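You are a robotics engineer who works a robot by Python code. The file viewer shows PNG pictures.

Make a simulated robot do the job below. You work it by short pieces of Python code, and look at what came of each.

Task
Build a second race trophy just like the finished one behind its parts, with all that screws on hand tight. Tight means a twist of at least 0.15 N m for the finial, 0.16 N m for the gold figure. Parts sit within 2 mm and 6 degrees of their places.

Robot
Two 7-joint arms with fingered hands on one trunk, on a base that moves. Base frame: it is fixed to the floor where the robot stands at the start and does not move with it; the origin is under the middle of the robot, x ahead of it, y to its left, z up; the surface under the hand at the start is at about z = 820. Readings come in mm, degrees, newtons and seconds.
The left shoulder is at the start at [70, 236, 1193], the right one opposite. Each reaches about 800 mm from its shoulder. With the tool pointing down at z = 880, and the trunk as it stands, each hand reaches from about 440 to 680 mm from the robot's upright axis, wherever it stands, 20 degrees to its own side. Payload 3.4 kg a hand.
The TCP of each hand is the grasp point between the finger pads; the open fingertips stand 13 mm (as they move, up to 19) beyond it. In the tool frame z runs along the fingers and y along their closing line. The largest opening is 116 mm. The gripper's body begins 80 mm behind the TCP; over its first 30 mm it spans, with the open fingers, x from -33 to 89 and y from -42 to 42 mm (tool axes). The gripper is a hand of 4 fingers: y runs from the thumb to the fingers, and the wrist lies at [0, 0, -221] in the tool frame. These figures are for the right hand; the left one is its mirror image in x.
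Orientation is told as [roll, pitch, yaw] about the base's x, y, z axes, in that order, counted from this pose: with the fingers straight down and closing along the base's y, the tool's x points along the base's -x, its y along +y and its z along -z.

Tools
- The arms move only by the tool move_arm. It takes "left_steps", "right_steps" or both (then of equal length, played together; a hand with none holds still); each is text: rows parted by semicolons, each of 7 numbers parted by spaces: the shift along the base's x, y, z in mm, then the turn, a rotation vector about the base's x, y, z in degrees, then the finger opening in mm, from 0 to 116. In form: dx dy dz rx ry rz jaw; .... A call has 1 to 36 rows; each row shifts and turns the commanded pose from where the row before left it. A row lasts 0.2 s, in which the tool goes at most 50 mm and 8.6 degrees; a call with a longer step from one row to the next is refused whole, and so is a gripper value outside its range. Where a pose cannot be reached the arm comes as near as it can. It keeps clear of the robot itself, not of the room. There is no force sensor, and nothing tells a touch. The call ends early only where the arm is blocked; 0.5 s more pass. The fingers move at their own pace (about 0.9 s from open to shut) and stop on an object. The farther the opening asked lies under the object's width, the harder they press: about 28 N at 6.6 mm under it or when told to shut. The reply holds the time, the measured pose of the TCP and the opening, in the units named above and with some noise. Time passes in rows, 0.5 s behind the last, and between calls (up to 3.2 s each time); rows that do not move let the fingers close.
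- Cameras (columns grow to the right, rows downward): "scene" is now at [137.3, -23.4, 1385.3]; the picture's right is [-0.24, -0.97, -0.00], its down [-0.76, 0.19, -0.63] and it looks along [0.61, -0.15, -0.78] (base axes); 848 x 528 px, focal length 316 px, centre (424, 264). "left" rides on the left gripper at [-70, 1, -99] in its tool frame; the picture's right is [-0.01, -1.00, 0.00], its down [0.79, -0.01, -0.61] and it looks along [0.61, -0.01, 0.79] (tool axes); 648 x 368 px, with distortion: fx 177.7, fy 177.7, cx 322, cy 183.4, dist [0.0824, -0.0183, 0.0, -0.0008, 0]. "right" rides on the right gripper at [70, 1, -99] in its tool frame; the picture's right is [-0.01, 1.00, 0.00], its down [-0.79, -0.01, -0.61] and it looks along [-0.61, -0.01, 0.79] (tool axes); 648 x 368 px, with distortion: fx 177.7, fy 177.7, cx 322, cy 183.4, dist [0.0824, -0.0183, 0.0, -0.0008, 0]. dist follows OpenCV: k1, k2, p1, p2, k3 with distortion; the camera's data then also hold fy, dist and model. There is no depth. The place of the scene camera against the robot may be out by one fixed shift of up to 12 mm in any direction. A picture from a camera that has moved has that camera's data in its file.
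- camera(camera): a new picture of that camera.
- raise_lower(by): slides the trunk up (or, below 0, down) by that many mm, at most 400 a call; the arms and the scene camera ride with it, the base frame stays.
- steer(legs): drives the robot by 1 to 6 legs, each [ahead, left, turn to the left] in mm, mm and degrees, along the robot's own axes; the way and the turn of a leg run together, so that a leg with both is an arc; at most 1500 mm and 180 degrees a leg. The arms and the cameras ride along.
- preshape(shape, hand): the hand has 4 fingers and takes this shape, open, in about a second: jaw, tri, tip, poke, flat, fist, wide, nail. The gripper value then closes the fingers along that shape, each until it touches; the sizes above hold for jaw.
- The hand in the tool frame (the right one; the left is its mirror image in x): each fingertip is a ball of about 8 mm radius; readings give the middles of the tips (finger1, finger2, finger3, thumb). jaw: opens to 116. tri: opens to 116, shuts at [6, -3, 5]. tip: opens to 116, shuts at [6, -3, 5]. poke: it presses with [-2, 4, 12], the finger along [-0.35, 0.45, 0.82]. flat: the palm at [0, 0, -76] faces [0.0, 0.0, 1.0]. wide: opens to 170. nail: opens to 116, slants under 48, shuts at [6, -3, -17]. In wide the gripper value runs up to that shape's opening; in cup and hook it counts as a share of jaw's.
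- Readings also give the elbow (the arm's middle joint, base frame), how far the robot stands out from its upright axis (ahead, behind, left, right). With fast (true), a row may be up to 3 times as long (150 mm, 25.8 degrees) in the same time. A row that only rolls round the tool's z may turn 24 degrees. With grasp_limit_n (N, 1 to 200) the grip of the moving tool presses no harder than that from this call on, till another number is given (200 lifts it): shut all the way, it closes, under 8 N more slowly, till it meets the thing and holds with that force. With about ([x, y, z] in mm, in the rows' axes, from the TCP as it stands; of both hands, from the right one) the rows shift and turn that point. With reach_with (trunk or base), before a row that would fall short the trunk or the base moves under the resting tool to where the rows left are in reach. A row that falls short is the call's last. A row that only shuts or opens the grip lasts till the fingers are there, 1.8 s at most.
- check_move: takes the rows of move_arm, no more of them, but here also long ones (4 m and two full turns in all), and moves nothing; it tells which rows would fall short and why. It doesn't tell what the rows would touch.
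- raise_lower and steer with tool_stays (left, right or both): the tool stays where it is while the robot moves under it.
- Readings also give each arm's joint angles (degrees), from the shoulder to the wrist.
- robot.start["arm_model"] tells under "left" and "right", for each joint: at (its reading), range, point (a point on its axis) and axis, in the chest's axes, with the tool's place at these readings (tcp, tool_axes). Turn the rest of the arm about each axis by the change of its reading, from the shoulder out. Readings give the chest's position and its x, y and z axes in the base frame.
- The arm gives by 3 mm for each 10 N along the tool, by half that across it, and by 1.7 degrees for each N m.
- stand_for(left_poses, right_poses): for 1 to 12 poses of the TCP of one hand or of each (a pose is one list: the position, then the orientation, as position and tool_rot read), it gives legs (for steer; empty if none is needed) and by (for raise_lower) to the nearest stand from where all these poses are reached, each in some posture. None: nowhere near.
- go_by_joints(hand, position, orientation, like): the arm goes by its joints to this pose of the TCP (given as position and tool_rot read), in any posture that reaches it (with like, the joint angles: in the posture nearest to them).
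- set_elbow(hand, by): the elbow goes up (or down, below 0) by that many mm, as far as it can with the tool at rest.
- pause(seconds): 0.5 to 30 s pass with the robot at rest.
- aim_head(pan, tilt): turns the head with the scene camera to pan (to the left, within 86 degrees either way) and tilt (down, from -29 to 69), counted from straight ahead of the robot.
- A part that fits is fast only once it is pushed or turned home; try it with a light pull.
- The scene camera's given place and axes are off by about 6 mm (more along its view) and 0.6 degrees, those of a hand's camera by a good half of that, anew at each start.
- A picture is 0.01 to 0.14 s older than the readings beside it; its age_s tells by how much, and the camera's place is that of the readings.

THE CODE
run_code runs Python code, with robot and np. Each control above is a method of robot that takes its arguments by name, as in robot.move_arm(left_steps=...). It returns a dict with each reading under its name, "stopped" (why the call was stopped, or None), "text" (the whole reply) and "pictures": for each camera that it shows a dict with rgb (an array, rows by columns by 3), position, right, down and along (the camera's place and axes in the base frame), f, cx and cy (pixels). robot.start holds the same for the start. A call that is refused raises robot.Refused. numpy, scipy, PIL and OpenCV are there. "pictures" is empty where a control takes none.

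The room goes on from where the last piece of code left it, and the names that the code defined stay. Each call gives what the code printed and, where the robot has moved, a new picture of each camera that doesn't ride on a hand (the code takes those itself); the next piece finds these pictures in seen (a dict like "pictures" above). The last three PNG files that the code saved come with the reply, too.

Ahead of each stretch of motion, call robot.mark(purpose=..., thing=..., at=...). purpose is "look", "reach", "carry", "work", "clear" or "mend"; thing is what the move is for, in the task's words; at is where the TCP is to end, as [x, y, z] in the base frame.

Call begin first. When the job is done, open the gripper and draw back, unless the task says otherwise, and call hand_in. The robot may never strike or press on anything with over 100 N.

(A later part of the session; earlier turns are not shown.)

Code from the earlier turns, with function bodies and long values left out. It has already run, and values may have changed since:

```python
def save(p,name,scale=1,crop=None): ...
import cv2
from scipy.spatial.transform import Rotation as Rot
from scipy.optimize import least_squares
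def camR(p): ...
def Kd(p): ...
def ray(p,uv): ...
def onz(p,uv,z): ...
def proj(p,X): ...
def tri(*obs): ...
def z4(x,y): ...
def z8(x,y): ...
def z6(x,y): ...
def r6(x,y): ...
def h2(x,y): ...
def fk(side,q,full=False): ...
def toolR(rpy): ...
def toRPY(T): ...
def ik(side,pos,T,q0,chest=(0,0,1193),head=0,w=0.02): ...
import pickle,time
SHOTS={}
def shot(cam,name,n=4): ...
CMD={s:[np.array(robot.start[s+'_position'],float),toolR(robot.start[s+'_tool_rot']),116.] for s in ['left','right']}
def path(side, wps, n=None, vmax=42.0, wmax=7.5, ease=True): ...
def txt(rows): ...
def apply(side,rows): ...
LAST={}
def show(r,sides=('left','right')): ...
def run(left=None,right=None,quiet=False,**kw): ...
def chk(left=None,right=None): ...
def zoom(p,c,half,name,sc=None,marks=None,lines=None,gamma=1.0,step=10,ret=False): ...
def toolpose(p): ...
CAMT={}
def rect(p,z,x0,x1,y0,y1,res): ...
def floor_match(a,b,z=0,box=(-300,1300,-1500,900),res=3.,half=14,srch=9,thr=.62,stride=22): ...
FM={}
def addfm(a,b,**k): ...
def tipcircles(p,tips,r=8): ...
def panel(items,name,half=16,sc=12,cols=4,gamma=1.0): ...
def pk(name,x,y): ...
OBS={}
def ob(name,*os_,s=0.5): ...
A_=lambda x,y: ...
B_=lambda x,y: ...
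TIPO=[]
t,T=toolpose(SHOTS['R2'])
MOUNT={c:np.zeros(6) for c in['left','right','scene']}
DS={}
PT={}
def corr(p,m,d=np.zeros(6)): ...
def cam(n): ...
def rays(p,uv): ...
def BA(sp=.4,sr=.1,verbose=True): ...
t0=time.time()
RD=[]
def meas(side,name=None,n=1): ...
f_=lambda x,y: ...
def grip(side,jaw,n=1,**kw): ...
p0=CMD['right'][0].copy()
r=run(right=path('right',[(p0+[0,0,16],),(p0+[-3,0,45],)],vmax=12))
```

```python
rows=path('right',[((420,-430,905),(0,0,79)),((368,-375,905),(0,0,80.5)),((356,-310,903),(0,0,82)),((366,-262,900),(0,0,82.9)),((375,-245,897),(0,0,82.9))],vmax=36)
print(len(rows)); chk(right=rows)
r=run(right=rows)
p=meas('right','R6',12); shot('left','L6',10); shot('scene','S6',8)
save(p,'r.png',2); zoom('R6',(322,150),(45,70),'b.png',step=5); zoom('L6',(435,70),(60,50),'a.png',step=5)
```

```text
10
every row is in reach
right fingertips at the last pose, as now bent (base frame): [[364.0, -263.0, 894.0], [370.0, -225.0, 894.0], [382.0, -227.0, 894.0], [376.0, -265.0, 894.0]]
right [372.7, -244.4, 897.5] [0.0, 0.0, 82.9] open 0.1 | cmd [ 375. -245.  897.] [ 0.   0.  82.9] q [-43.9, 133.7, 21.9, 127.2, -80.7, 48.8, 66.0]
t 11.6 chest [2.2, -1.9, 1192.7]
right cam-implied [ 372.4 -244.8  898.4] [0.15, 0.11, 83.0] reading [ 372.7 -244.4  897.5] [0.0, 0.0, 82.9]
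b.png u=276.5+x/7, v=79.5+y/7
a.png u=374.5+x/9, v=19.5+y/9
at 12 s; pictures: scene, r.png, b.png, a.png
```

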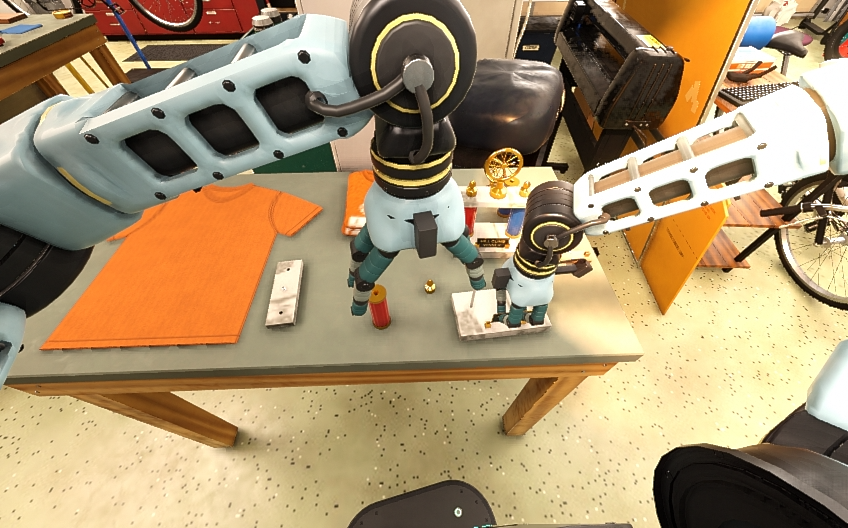

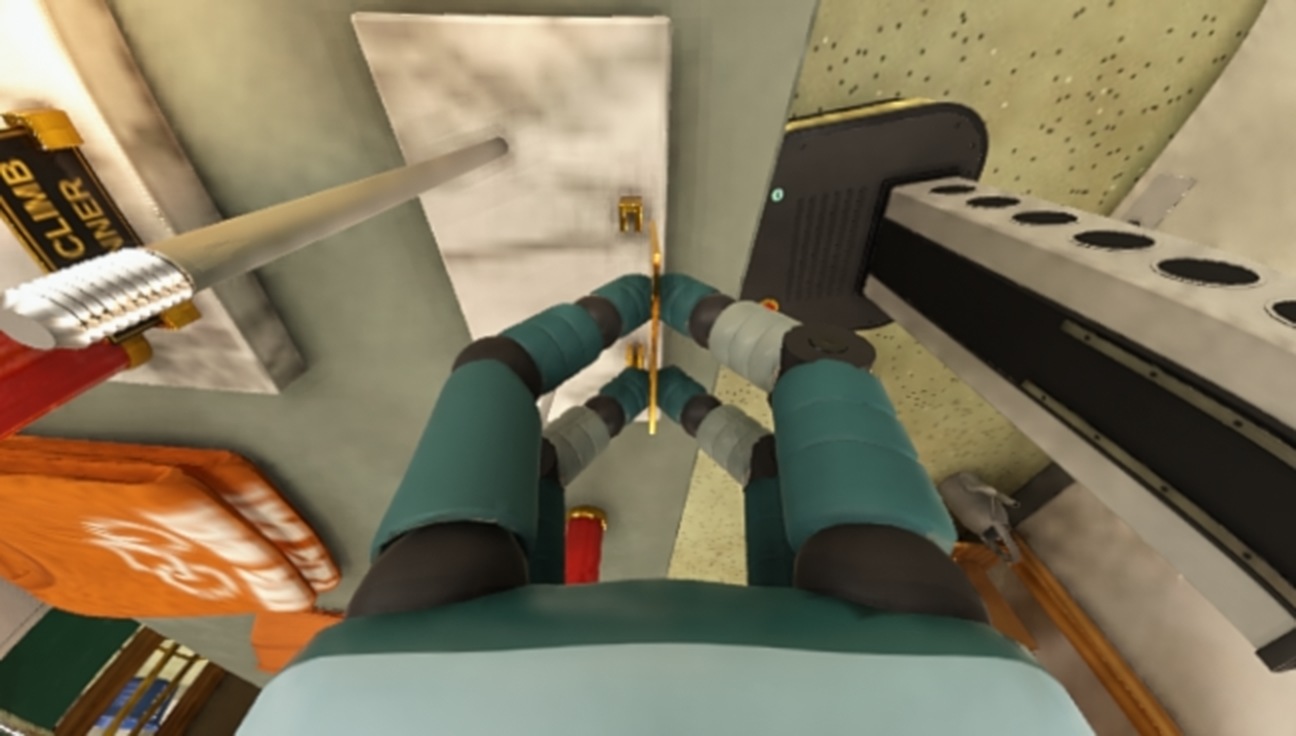

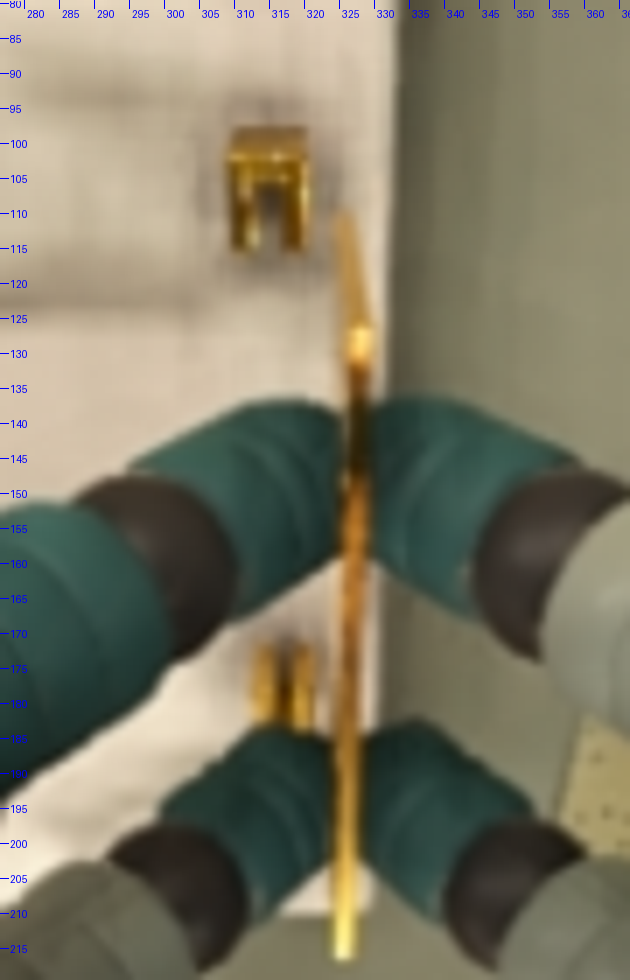

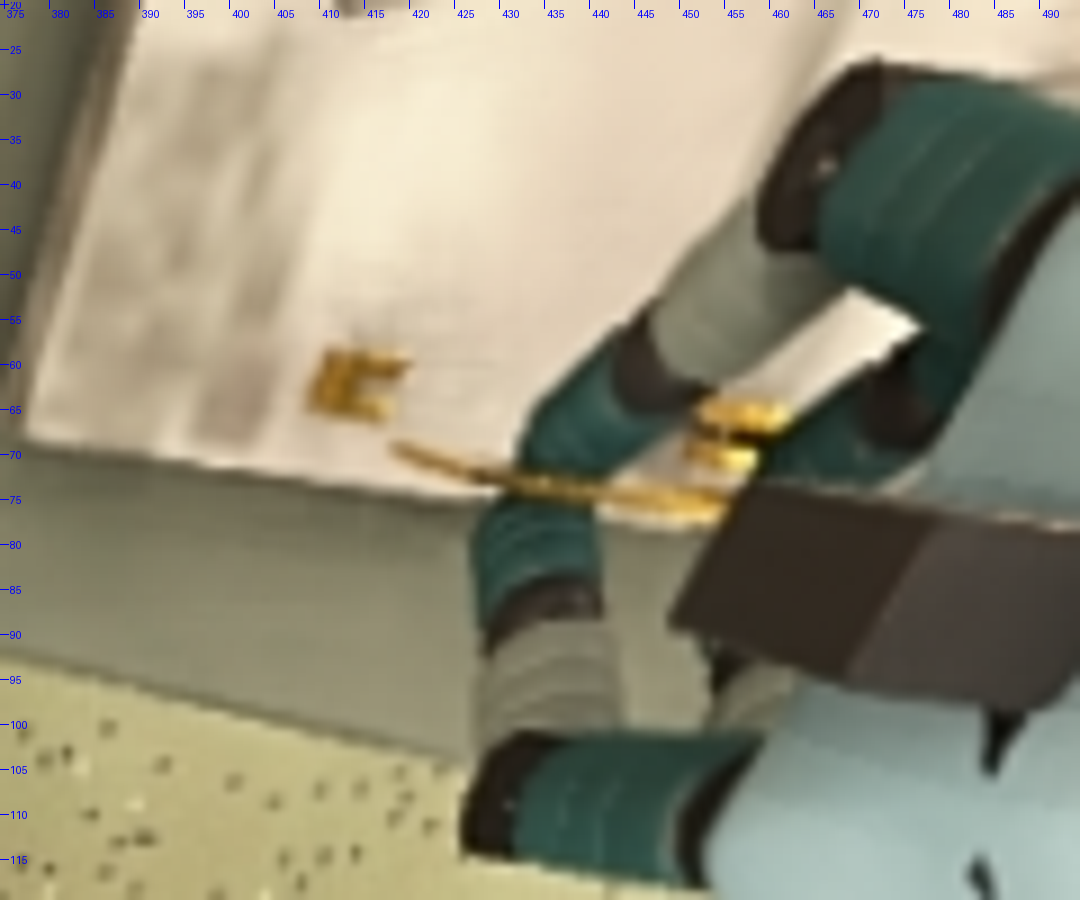

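```python
zoom('R6',(320,113),(20,20),'c.png',step=5,sc=22)
panel([('R6',(333,14)),('R6',(178,14)),('R6',(326,208)),('R6',(247,74)),('R6',(15,163)),('L0',(378,67)),('L0',(488,31)),('L0',(582,25)),('R0',(350,150)),('R0',(368,137)),('R0',(382,166)),('R0',(443,117))],'a.png',half=20,sc=9)
panel([('S0',(460,336)),('S0',(533,284)),('S0',(525,300)),('S0',(542,262)),('S0',(471,306)),('S0',(452,293)),('L0',(413,19)),('L0',(468,8)),('R6',(317,178)),('R6',(88,137))],'b.png',half=20,sc=9)
```

```text
c.png u=299.5+x/22, v=92.5+y/22
at 12 s; pictures: c.png, a.png, b.png
```

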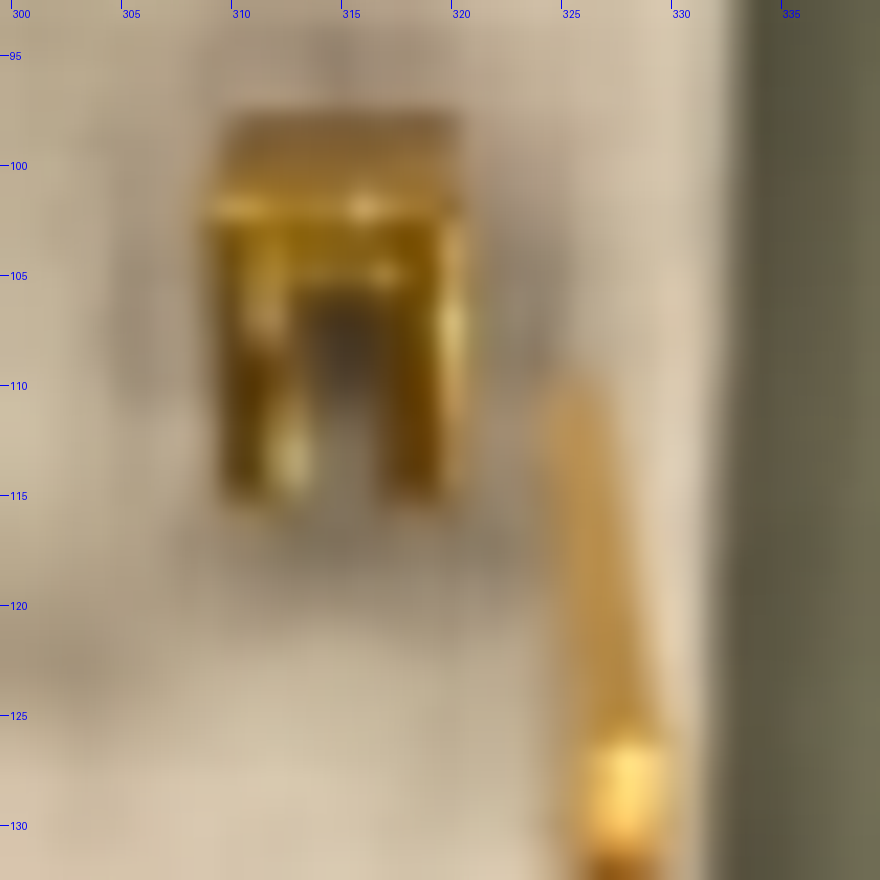

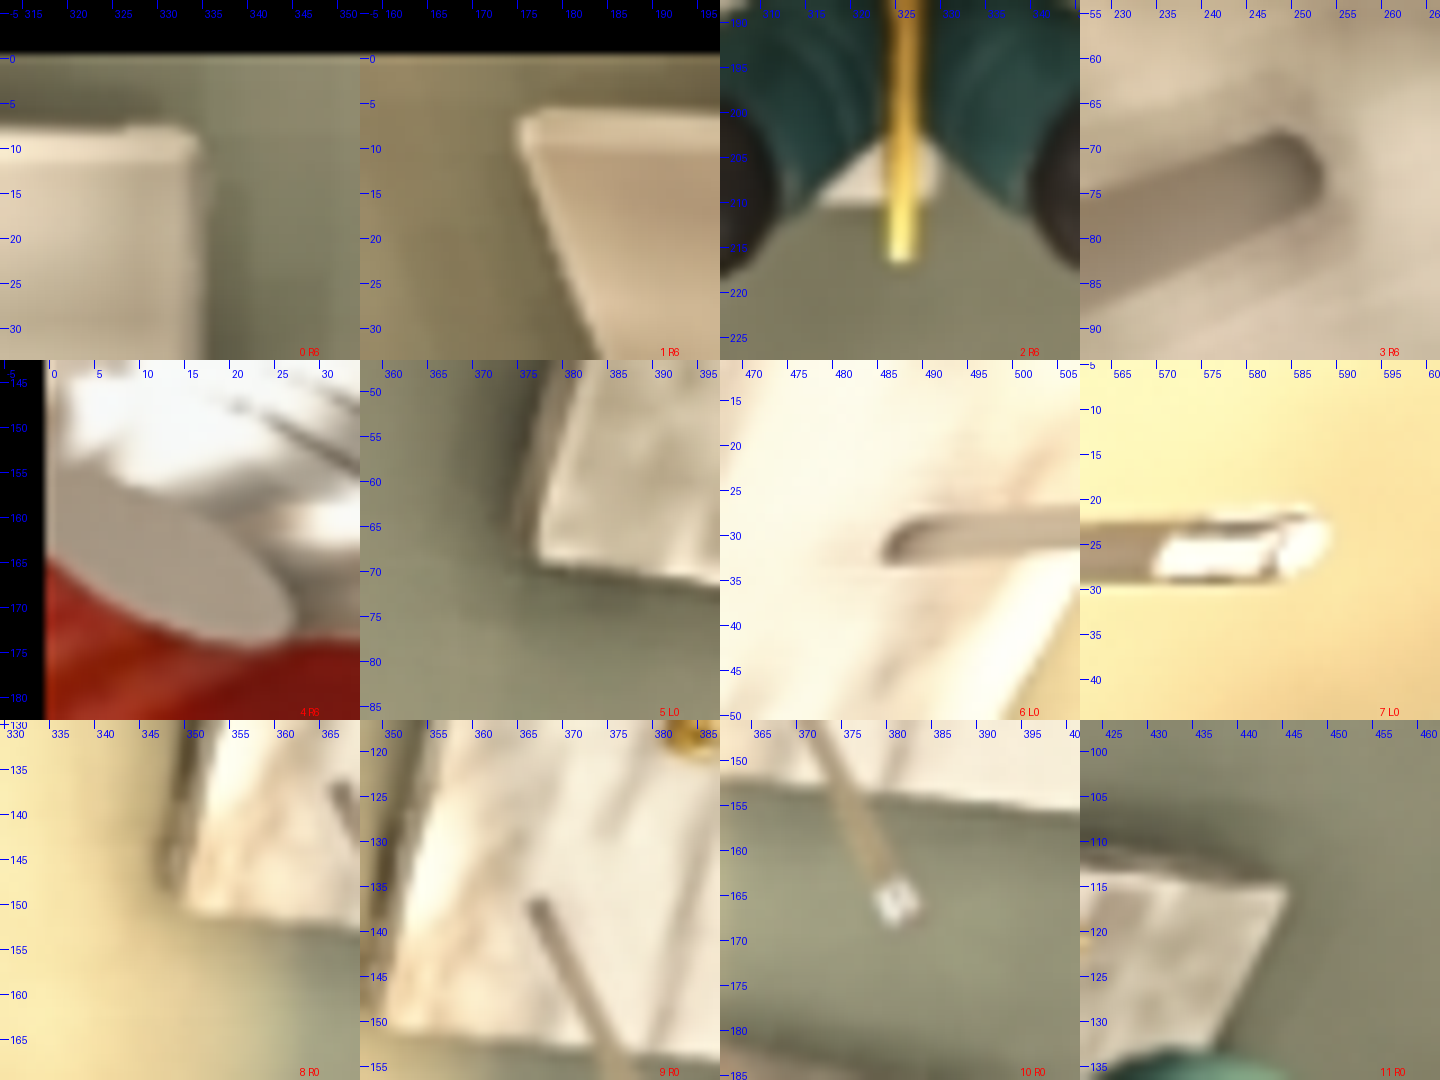

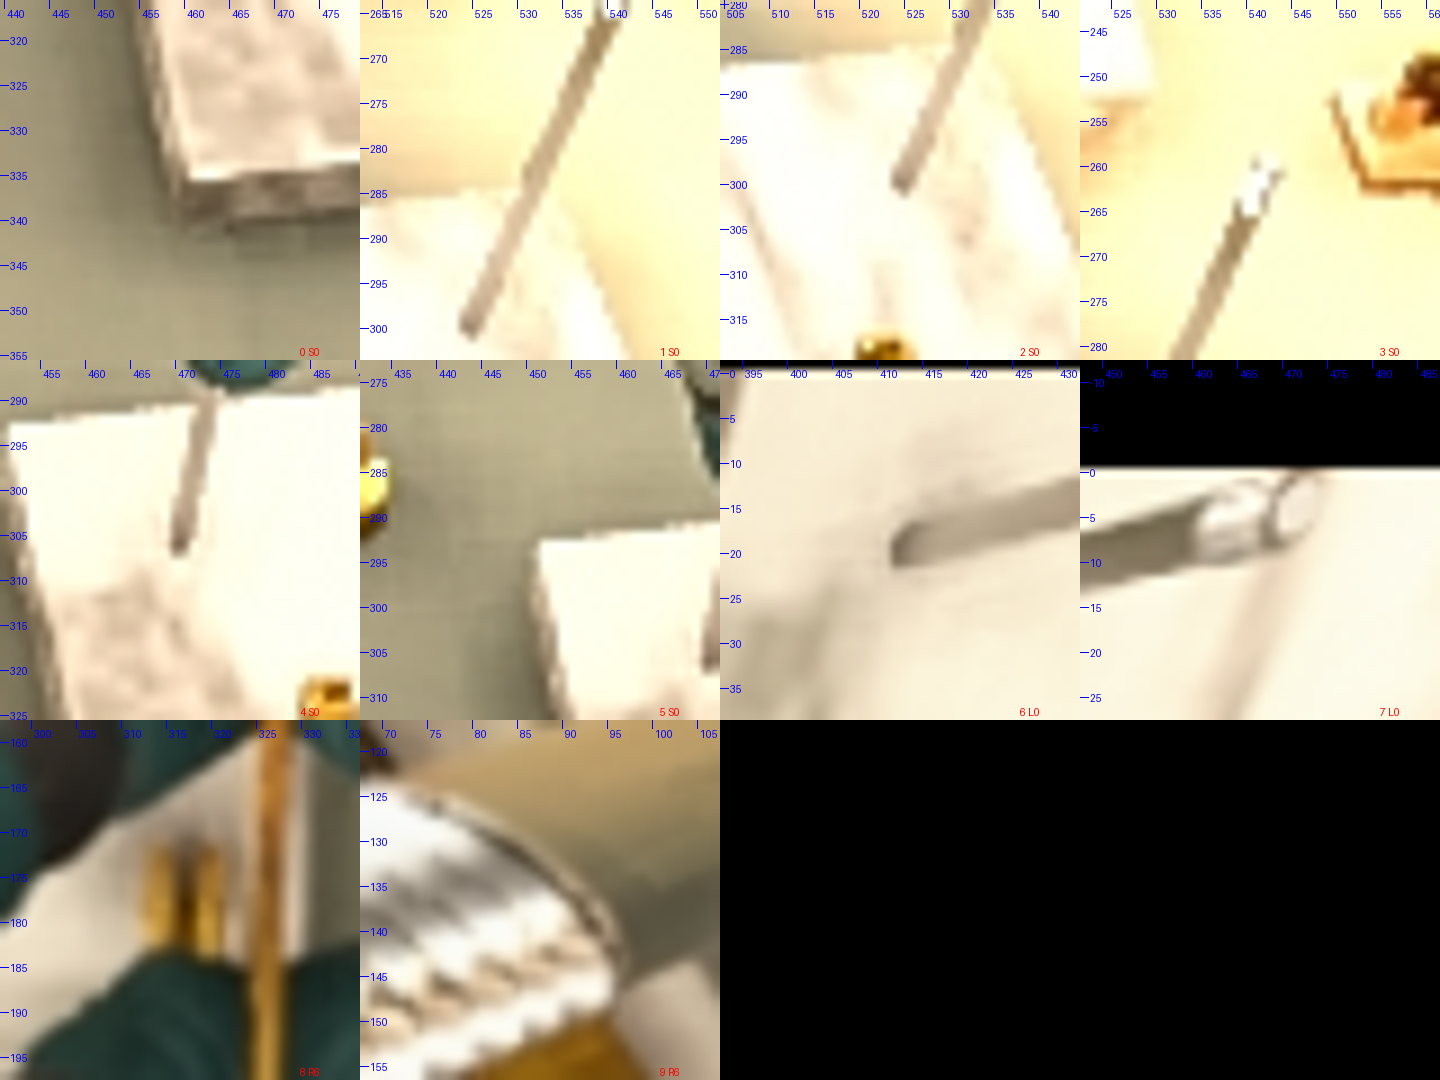

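```python
ob('baseFR',A_(193,158),s=.9)
ob('baseBR',A_(528,148),A_(186,908),B_(540,178),s=.9)
ob('baseFL',A_(936,203),A_(540,561),A_(1286,887),B_(186,179),s=.7)
ob('rodRfoot',A_(1289,170),A_(908,541),A_(540,910),B_(904,182))
ob('rodRtop',A_(108,568),A_(1303,538),A_(901,910),B_(1265,170),s=.6)
ob('rodLfoot',B_(180,545),B_(911,546))
ob('clipR',('R6',(314.9,106.4)),s=.8)
f_=lambda x,y:('R5',(251.5+x/6,59.5+y/6))
addfm('R6','R0');addfm('R6','S0');addfm('R6','L0');addfm('R6','R1')
BA(sp=.5)
def intool(n,X):
    t,T=toolpose(corr(SHOTS[n],np.zeros(6),DS.get(n,np.zeros(6)))); return (np.array(X)-t)@T
def fromtool(n,X):
    t,T=toolpose(corr(SHOTS[n],np.zeros(6),DS.get(n,np.zeros(6)))); return np.array(X)@T.T+t
c=cam('R6')
for k in['npTR','npTL']: print(k,intool('R3',PT[k]))
zt=fromtool('R6',intool('R3',(PT['npTR']+PT['npTL'])/2))[2]; print('plate top z',zt)
a=onz(c,(328.1,126.4),zt);b=onz(c,(325.5,216.6),zt);print('top corners',a,b,np.linalg.norm(a-b))
for h in(28,30,32): print('bottom near',h,onz(c,(325.4,109.5),zt-h))
for z in(854,856,858):
    print(z,'end wall outer top',onz(c,(314.8,102),z),'inner',onz(c,(315,105.4),z),'open end',onz(c,(315.1,115.5),z),'far slot',onz(c,(317.1,178),z))
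print('outer bottom',onz(c,(315.1,97.5),843),'far open bottom',onz(c,(317,171.5),843))
print('L0 rod L top',onz(cam('L0'),B_(1296,507)[1],PT['rodRtop'][2]))
```

```text
left [-1.55, 2.14, 2.43, 0.1, 0.15, 0.25] sd [1.32, 1.21, 1.31, 0.13, 0.14, 0.15]
right [-0.62, 0.42, 0.19, 0.08, -0.16, 0.16] sd [0.46, 0.48, 1.0, 0.1, 0.12, 0.12]
scene [5.13, 5.07, 8.56, 0.46, 0.15, 0.3] sd [1.22, 1.34, 1.51, 0.11, 0.13, 0.14]
L0 [-0.08, 0.04, -0.02, -0.02, -0.01, -0.01]
R0 [0.33, 0.01, 0.41, -0.06, -0.08, 0.06]
R1 [0.07, -0.02, 0.22, 0.08, 0.03, -0.08]
R2 [0.02, 0.62, -0.55, -0.08, 0.01, -0.05]
R3 [-0.4, -0.08, 0.13, 0.02, 0.03, 0.03]
R6 [0.07, -0.51, -0.12, -0.04, -0.02, 0.02]
S0 [0.15, -0.0, -0.07, -0.0, 0.01, 0.0]
S2 [-0.15, -0.01, 0.04, 0.0, -0.02, -0.01]
screwF [ 501.4 -466.4  827.8] {'R0': [-0.1, -0.1], 'R1': [-0.1, -0.1], 'R2': [-0.1, -0.0], 'R3': [0.1, 0.1], 'S0': [-0.0, 0.1]}
npTR [ 504.1 -503.7  856.7] {'R0': [-0.5, -0.3], 'R1': [0.5, 0.4], 'R2': [-0.0, 0.3], 'R3': [-0.1, -0.3], 'S0': [0.4, -0.2]}
npTL [ 519.6 -433.5  857.5] {'R0': [0.1, -0.1], 'R1': [0.1, 0.1], 'R2': [0.1, -0.3], 'R3': [-0.1, 0.1], 'S0': [-0.1, -0.4]}
tableFR [ 271.6 -479.6  820. ] {'L0': [0.1, -0.5], 'R0': [0.0, -0.1], 'R2': [0.2, -0.0], 'S0': [-0.4, 0.2]}
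baseFR [ 355.8 -328.5  843.7] {'L0': [-0.7, 0.1], 'R0': [0.3, 0.7], 'R1': [0.1, 0.1], 'R6': [0.0, -1.2], 'S0': [-0.3, -0.2]}
blueTop [ 694.5 -384.6  919.4] {'R0': [-0.1, 0.7], 'R1': [-0.4, -0.3], 'R2': [0.4, -0.0], 'S0': [-0.1, -0.8]}
modelFR [ 533.8 -374.3  842.2] {'R0': [0.1, -0.3], 'R1': [-0.6, -0.4], 'R2': [-0.1, 0.2], 'R3': [0.1, 0.2], 'S0': [-0.2, 0.2]}
clipR [ 375.3 -279.1  850.7] {'L0': [0.2, -0.2], 'R0': [-0.5, -0.3], 'R1': [0.0, 0.0], 'R6': [0.1, 0.2], 'S0': [-0.1, 0.0]}
clipL [ 383.9 -210.5  851.7] {'L0': [0.2, 0.1], 'R0': [-0.1, 0.0], 'S0': [-0.4, 0.1]}
screwB [ 522.1 -470.   826.1] {'R2': [-0.1, -0.0], 'R3': [0.1, 0.0]}
baseBR [ 449.5 -339.6  842.9] {'R0': [-0.2, -0.1], 'R6': [-0.3, 0.2], 'S0': [0.5, 1.4]}
baseFL [ 377.1 -158.4  844.1] {'L0': [-0.2, -0.5], 'R0': [0.2, 0.2], 'R6': [0.2, 0.1], 'S0': [0.6, 0.3]}
rodRfoot [ 417.9 -305.5  845.8] {'L0': [0.0, 0.2], 'R0': [-0.3, -0.3], 'R6': [-0.2, 0.2], 'S0': [-0.0, 0.2]}
rodRtop [ 418.5 -305.1  969.5] {'L0': [-0.1, 0.1], 'R0': [0.8, 1.6], 'R6': [0.1, -0.1], 'S0': [0.6, -0.9]}
rodLfoot [ 432.1 -196.8  844.7] {'L0': [0.0, 0.0], 'S0': [-0.1, 0.0]}
{('R0', 'R1'): np.float64(0.1), ('R0', 'S0'): np.float64(0.1), ('R0', 'S2'): np.float64(0.1), ('R0', 'L0'): np.float64(0.06), ('R1', 'L0'): np.float64(0.06), ('R2', 'S0'): np.float64(0.29), ('R2', 'S2'): np.float64(0.26), ('R2', 'L0'): np.float64(0.13), ('S0', 'S2'): np.float64(0.04), ('S0', 'L0'): np.float64(0.03), ('S2', 'L0'): np.float64(0.01), 'tips': [[-0.9, -0.7], [0.5, -0.2], [0.4, -0.0], [-1.0, -0.1]]}
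npTR [35.5 -0.3 -1.2]
npTL [-36.5  -0.6  -1.8]
plate top z 899.736185967263
top corners [ 366.4 -280.3  899.7] [ 376.9 -208.7  899.7] 72.34260572591268
bottom near 28 [ 367.3 -281.6  871.7]
bottom near 30 [ 367.4 -281.1  869.7]
bottom near 32 [ 367.4 -280.5  867.7]
854 end wall outer top [ 374.8 -283.1  854. ] inner [ 375.  -280.8  854. ] open end [ 376.1 -273.6  854. ] far slot [ 383.7 -214.8  854. ]
856 end wall outer top [ 374.6 -283.5  856. ] inner [ 374.9 -281.2  856. ] open end [ 375.9 -274.2  856. ] far slot [ 383.4 -216.2  856. ]
858 end wall outer top [ 374.5 -284.   858. ] inner [ 374.7 -281.7  858. ] open end [ 375.8 -274.8  858. ] far slot [ 383.2 -217.6  858. ]
outer bottom [ 374.8 -283.7  843. ] far open bottom [ 384.  -215.2  843. ]
L0 rod L top [ 432.1 -196.   969.5]
at 12 s; pictures: none, as the robot has not moved
```

```python
NPB=intool('R6',[[367.4,-280.9,869.7],[377.9,-209.3,869.9]])
r=run(right=path('right',[((381.5,-244.8,887.5),(0,0,83.7))],n=2))
p=meas('right','R7',12); shot('left','L7',10)
print(fromtool('R7',NPB))
zoom('R7',(324,150),(28,55),'b.png',step=5,sc=11); zoom('L7',(435,70),(40,30),'a.png',step=5)
```

```text
right [379.9, -245.0, 887.8] [0.1, -0.2, 83.4] open 0.1 | cmd [ 381.5 -244.8  887.5] [ 0.   0.  83.7] q [-46.5, 134.7, 22.6, 125.1, -80.8, 47.7, 65.0]
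t 12.5 chest [2.5, -1.8, 1192.7]
right cam-implied [ 378.8 -246.   890.2] [0.14, -0.11, 83.44] reading [ 379.9 -245.   887.8] [0.1, -0.2, 83.4]
[[ 374.  -281.4  861.5]
 [ 384.  -209.7  862. ]]
b.png u=295.5+x/11, v=94.5+y/11
a.png u=394.5+x/13, v=39.5+y/13
at 12 s; pictures: scene, b.png, a.png
```

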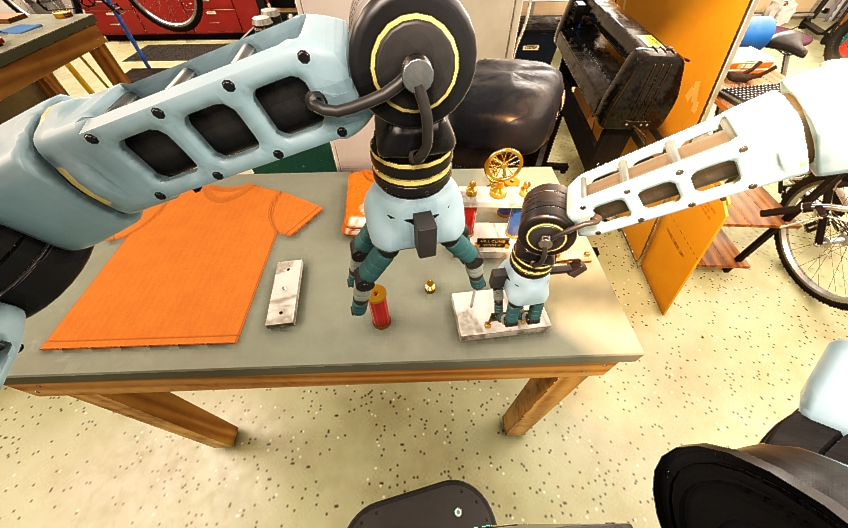

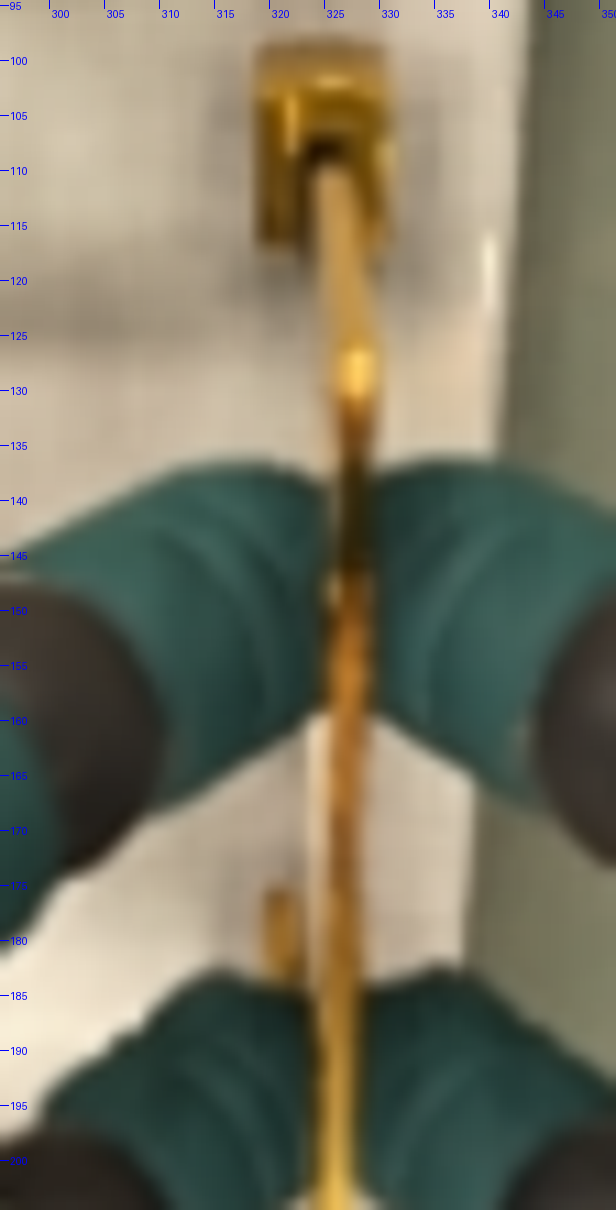

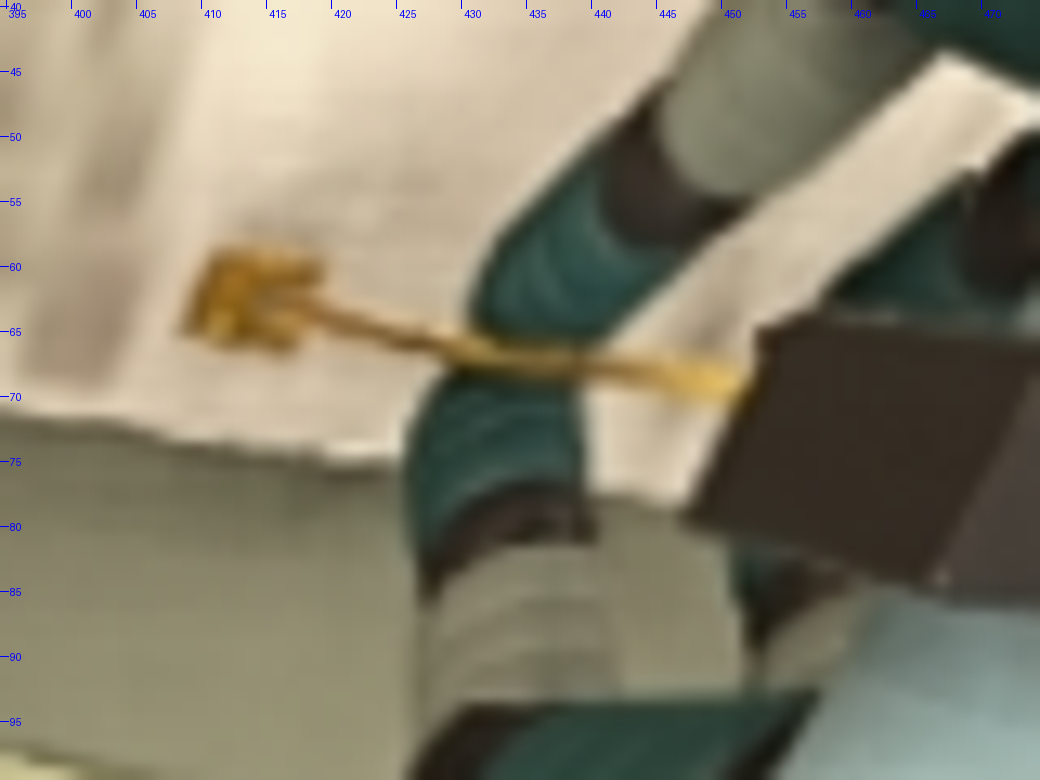

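```python
# use the TCP readings (less noisy) together with the camera's given pose
READ={'R0':([328.8,-400.4,1118.9],[.1,.1,.1]),'R1':([474.4,-452.9,1005.5],[-.1,-.5,48]),'R2':([510.7,-465.8,901.0],[.2,-.3,77.7]),'R3':([512.2,-468.2,854.8],[.1,-.3,77.7]),'R4':([513,-468.1,854.9],[.1,-.3,77.7]),'R5':([509.4,-468.9,899.6],[.1,-.3,77.7]),'R6':([372.7,-244.4,897.5],[0,0,82.9]),'R7':([379.9,-245,887.8],[.1,-.2,83.4])}
ps=[];Rs=[]
for n,(t,e) in READ.items():
    T=toolR(e); ps.append(T.T@(SHOTS[n]['position']-t)); Rs.append(T.T@camR(SHOTS[n]))
    print(n,ps[-1],np.round(np.degrees(Rot.from_matrix(Rs[-1]@Rs[0].T).as_rotvec()),2).tolist())
print(np.mean(ps,0),np.std(ps,0))
for n in ['L0','L2','L6','L7']: print(n,SHOTS[n]['position'],np.round(toRPY(toolpose(SHOTS[n])[1]),2).tolist())
print(LAST['left_position'],LAST['left_tool_rot'])
zoom('R7',(325,110),(15,15),'c.png',step=5,sc=28); zoom('R3',(325,118),(15,15),'b.png',step=5,sc=28)
```

```text
R0 [ 70.6  -0.2 -98.2] [0.0, 0.0, 0.0]
R1 [ 70.2  -0.3 -98.9] [0.07, 0.16, -0.16]
R2 [ 71.4  -0.2 -99.3] [-0.08, 0.13, -0.2]
R3 [ 71.2  -0.1 -99. ] [-0.05, 0.14, -0.05]
R4 [ 71.5  -0.5 -98.4] [-0.1, 0.09, -0.26]
R5 [  70.2    0.6 -100.4] [-0.07, 0.21, -0.19]
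R6 [ 70.8  -0.4 -99.2] [-0.15, 0.11, -0.1]
R7 [  71.5    0.6 -100.6] [-0.04, 0.09, -0.04]
[ 70.9  -0.1 -99.2] [0.5 0.4 0.8]
L0 [ 411.7  -68.6 1193.4] [0.1, 0.0, 0.1]
L2 [ 411.5  -68.3 1193.5] [0.16, 0.03, 0.09]
L6 [ 411.5  -68.5 1193.4] [0.17, 0.03, 0.09]
L7 [ 412.   -68.3 1193.3] [0.16, 0.06, 0.11]
[342.7, -67.7, 1095.9] [0.1, 0.1, 0.1]
c.png u=309.5+x/28, v=94.5+y/28
b.png u=309.5+x/28, v=102.5+y/28
at 12 s; pictures: c.png, b.png
```

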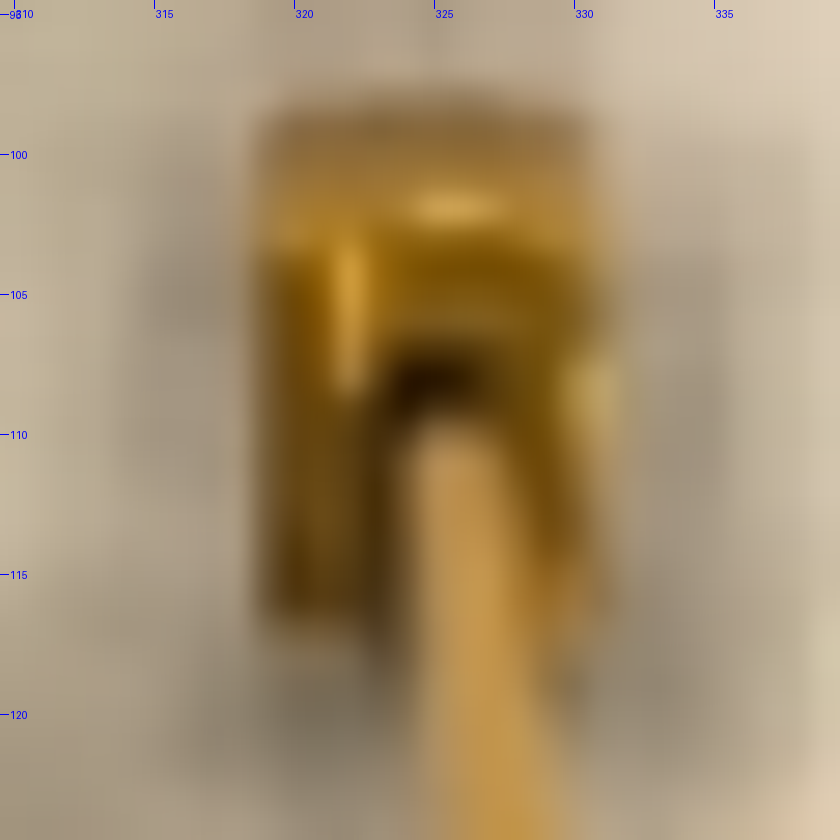

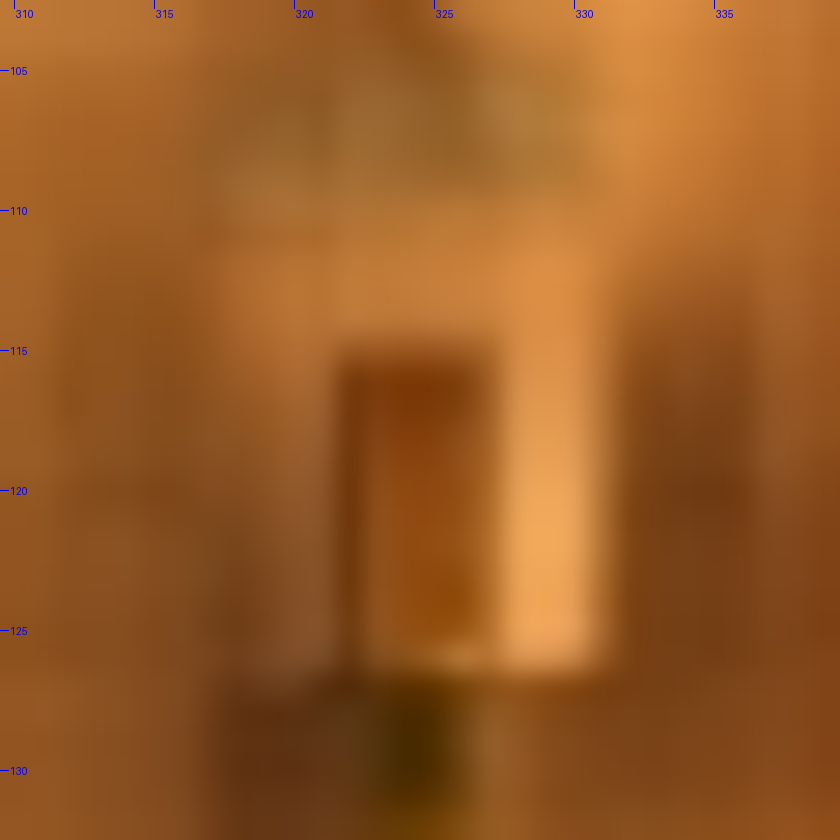

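```python
MN={'right':(np.mean(ps,0),Rot.from_matrix(np.array(Rs)).mean().as_matrix())}
robot.mark(purpose='carry',thing='name plate',at=[380,-245,871])
r=run(right=path('right',[((381.6,-245.1,885),),((381.5,-245.1,870.8),)],n=4))
p=meas('right','R8',12); shot('left','L8',10); shot('scene','S8',6); READ['R8']=(r['right_position'],r['right_tool_rot'])
zoom('R8',(324,160),(35,70),'b.png',step=5,sc=8); zoom('L8',(435,70),(40,30),'a.png',step=5)
```

```text
right [380.5, -244.8, 872.2] [0.0, -0.2, 83.4] open 0.1 | cmd [ 381.5 -245.1  870.8] [ 0.   0.  83.7] q [-49.5, 136.1, 22.3, 124.1, -83.0, 45.2, 66.7]
t 13.6 chest [2.6, -1.9, 1192.7]
right cam-implied [ 378.5 -245.5  872.8] [-0.01, 0.01, 83.48] reading [ 380.5 -244.8  872.2] [0.0, -0.2, 83.4]
b.png u=288.5+x/8, v=89.5+y/8
a.png u=394.5+x/13, v=39.5+y/13
at 14 s; pictures: scene, b.png, a.png
```

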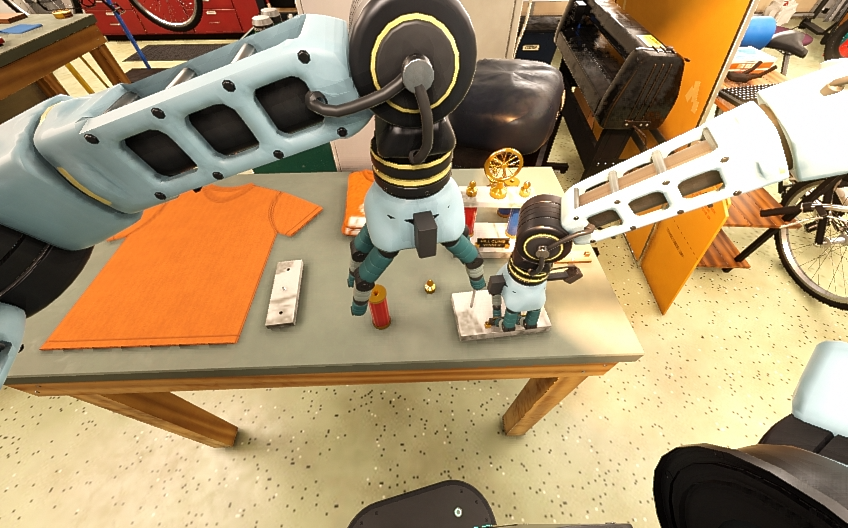

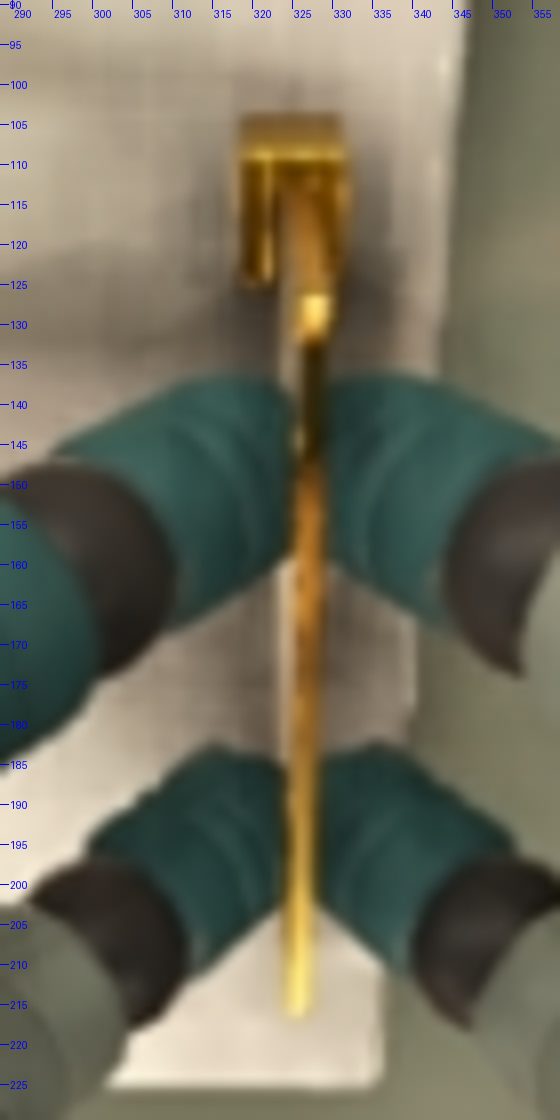

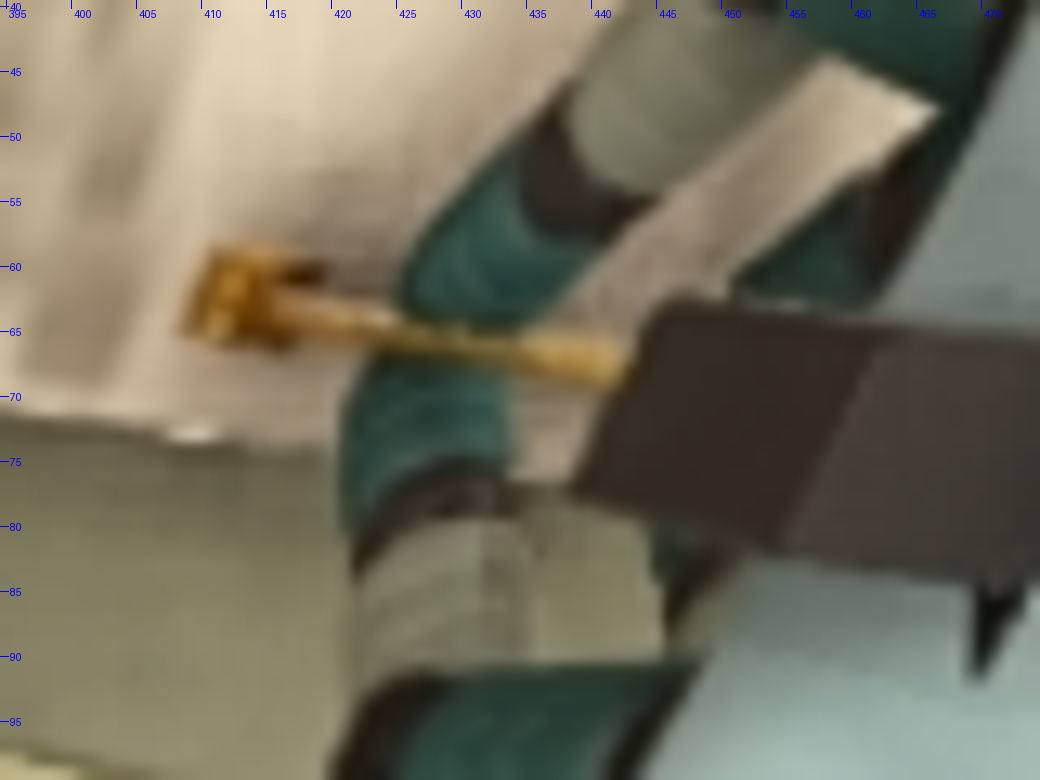

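```python
robot.mark(purpose='work',thing='name plate',at=[380,-245,870])
r=run(right=path('right',[((381.3,-245.1,868.3),)],n=1))
p=meas('right','R9',10); print(r['right_fingertips'])
zoom('R9',(324,160),(35,70),'b.png',step=5,sc=8)
# plan the second stand
def T_(yaw): return toolR([0,0,yaw])
def reachinfo(side,pos,chest,head):
    Rc=Rot.from_euler('z',head,degrees=True).as_matrix(); sh=np.array(chest)+Rc@np.array([67.7,236*(1 if side=='left' else -1),0])
    w=np.array(pos)+[0,0,221.5]; return np.linalg.norm(w-sh)
figfoot=tri((cam('R2'),(147,226)),(cam('S0'),(494.5,186)))
print(figfoot,onz(cam('R2'),(147,226),826),onz(cam('R2'),(132,246),855),onz(cam('R0'),(330,247),880))
print('fin2',tri((cam('R2'),(118.5,131)),(cam('S0'),(546,202.5)),(cam('R0'),(290.5,218.5))))
print('figtop',tri((cam('R2'),(68,309)),(cam('R0'),r6(645,192))))
```

```text
right [379.2, -244.0, 870.9] [0.0, -0.2, 83.4] open 0.1 | cmd [ 381.3 -245.1  868.3] [ 0.   0.  83.7] q [-49.9, 136.3, 22.2, 123.9, -83.3, 44.8, 66.9]
t 14.3 chest [2.3, -1.8, 1192.7]
right cam-implied [ 378.9 -245.5  871.1] [0.14, -0.04, 83.53] reading [ 379.2 -244.   870.9] [0.0, -0.2, 83.4]
[[18.9, 6.2, 4.3], [-18.7, 5.9, 4.5], [-18.7, -5.4, 4.0], [19.5, -5.7, 3.7]]
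b.png u=288.5+x/8, v=89.5+y/8
(array([ 778.7, -391.9,  833.7]), [5.7, 5.7]) [ 780.5 -388.3  826. ] [ 779.1 -384.6  855. ] [ 776.6 -382.4  880. ]
fin2 (array([ 700.5, -509.7,  823.8]), [0.4, 1.8, 1.4])
figtop (array([ 798. , -377.3,  919.3]), [0.1, 0.1])
at 14 s; pictures: scene, b.png
```

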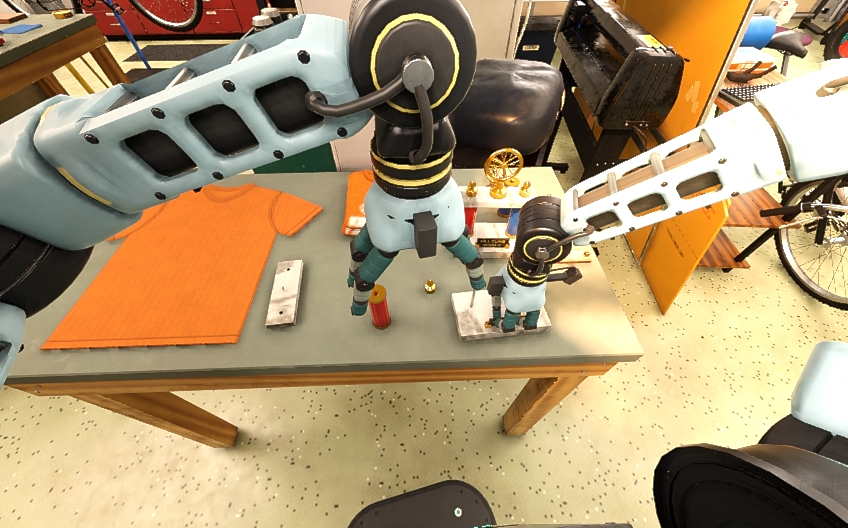

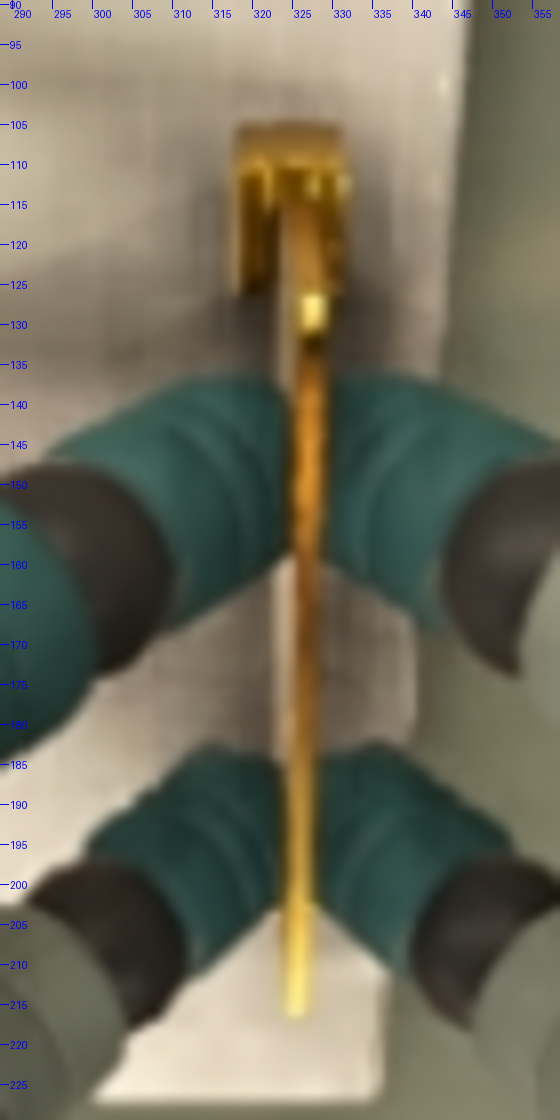

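```python
READ['R9']=(r['right_position'],r['right_tool_rot'])
def remix(p,t,e,w=.7):
    T=toolR(e); a,Rm=MN[p['cam']]; p0=p.setdefault('raw',(p['position'].copy(),camR(p)))
    p['position']=w*(np.array(t)+T@a)+(1-w)*p0[0]
    R2=Rot.from_matrix([T@Rm,p0[1]]).mean([.5,.5]).as_matrix(); p['right'],p['down'],p['along']=R2.T
a,Rm=MN['right']; CAMT['right']=(-Rm.T@a,Rm.T)
for n,(t,e) in READ.items(): remix(SHOTS[n],t,e)
panel([('S0',(477,239)),('S0',(509,239)),('R0',(377,200)),('R0',(353,195)),('R1',(349,222)),('R1',(334,195)),('R2',(310,280)),('R2',(310,243)),('R3',(310,275)),('R6',(15,70)),('R6',(85,160)),('R9',(15,100))],'a.png',half=20,sc=9)
save(SHOTS['R9'],'r.png',2)
```

```text
at 14 s; pictures: a.png, r.png
```

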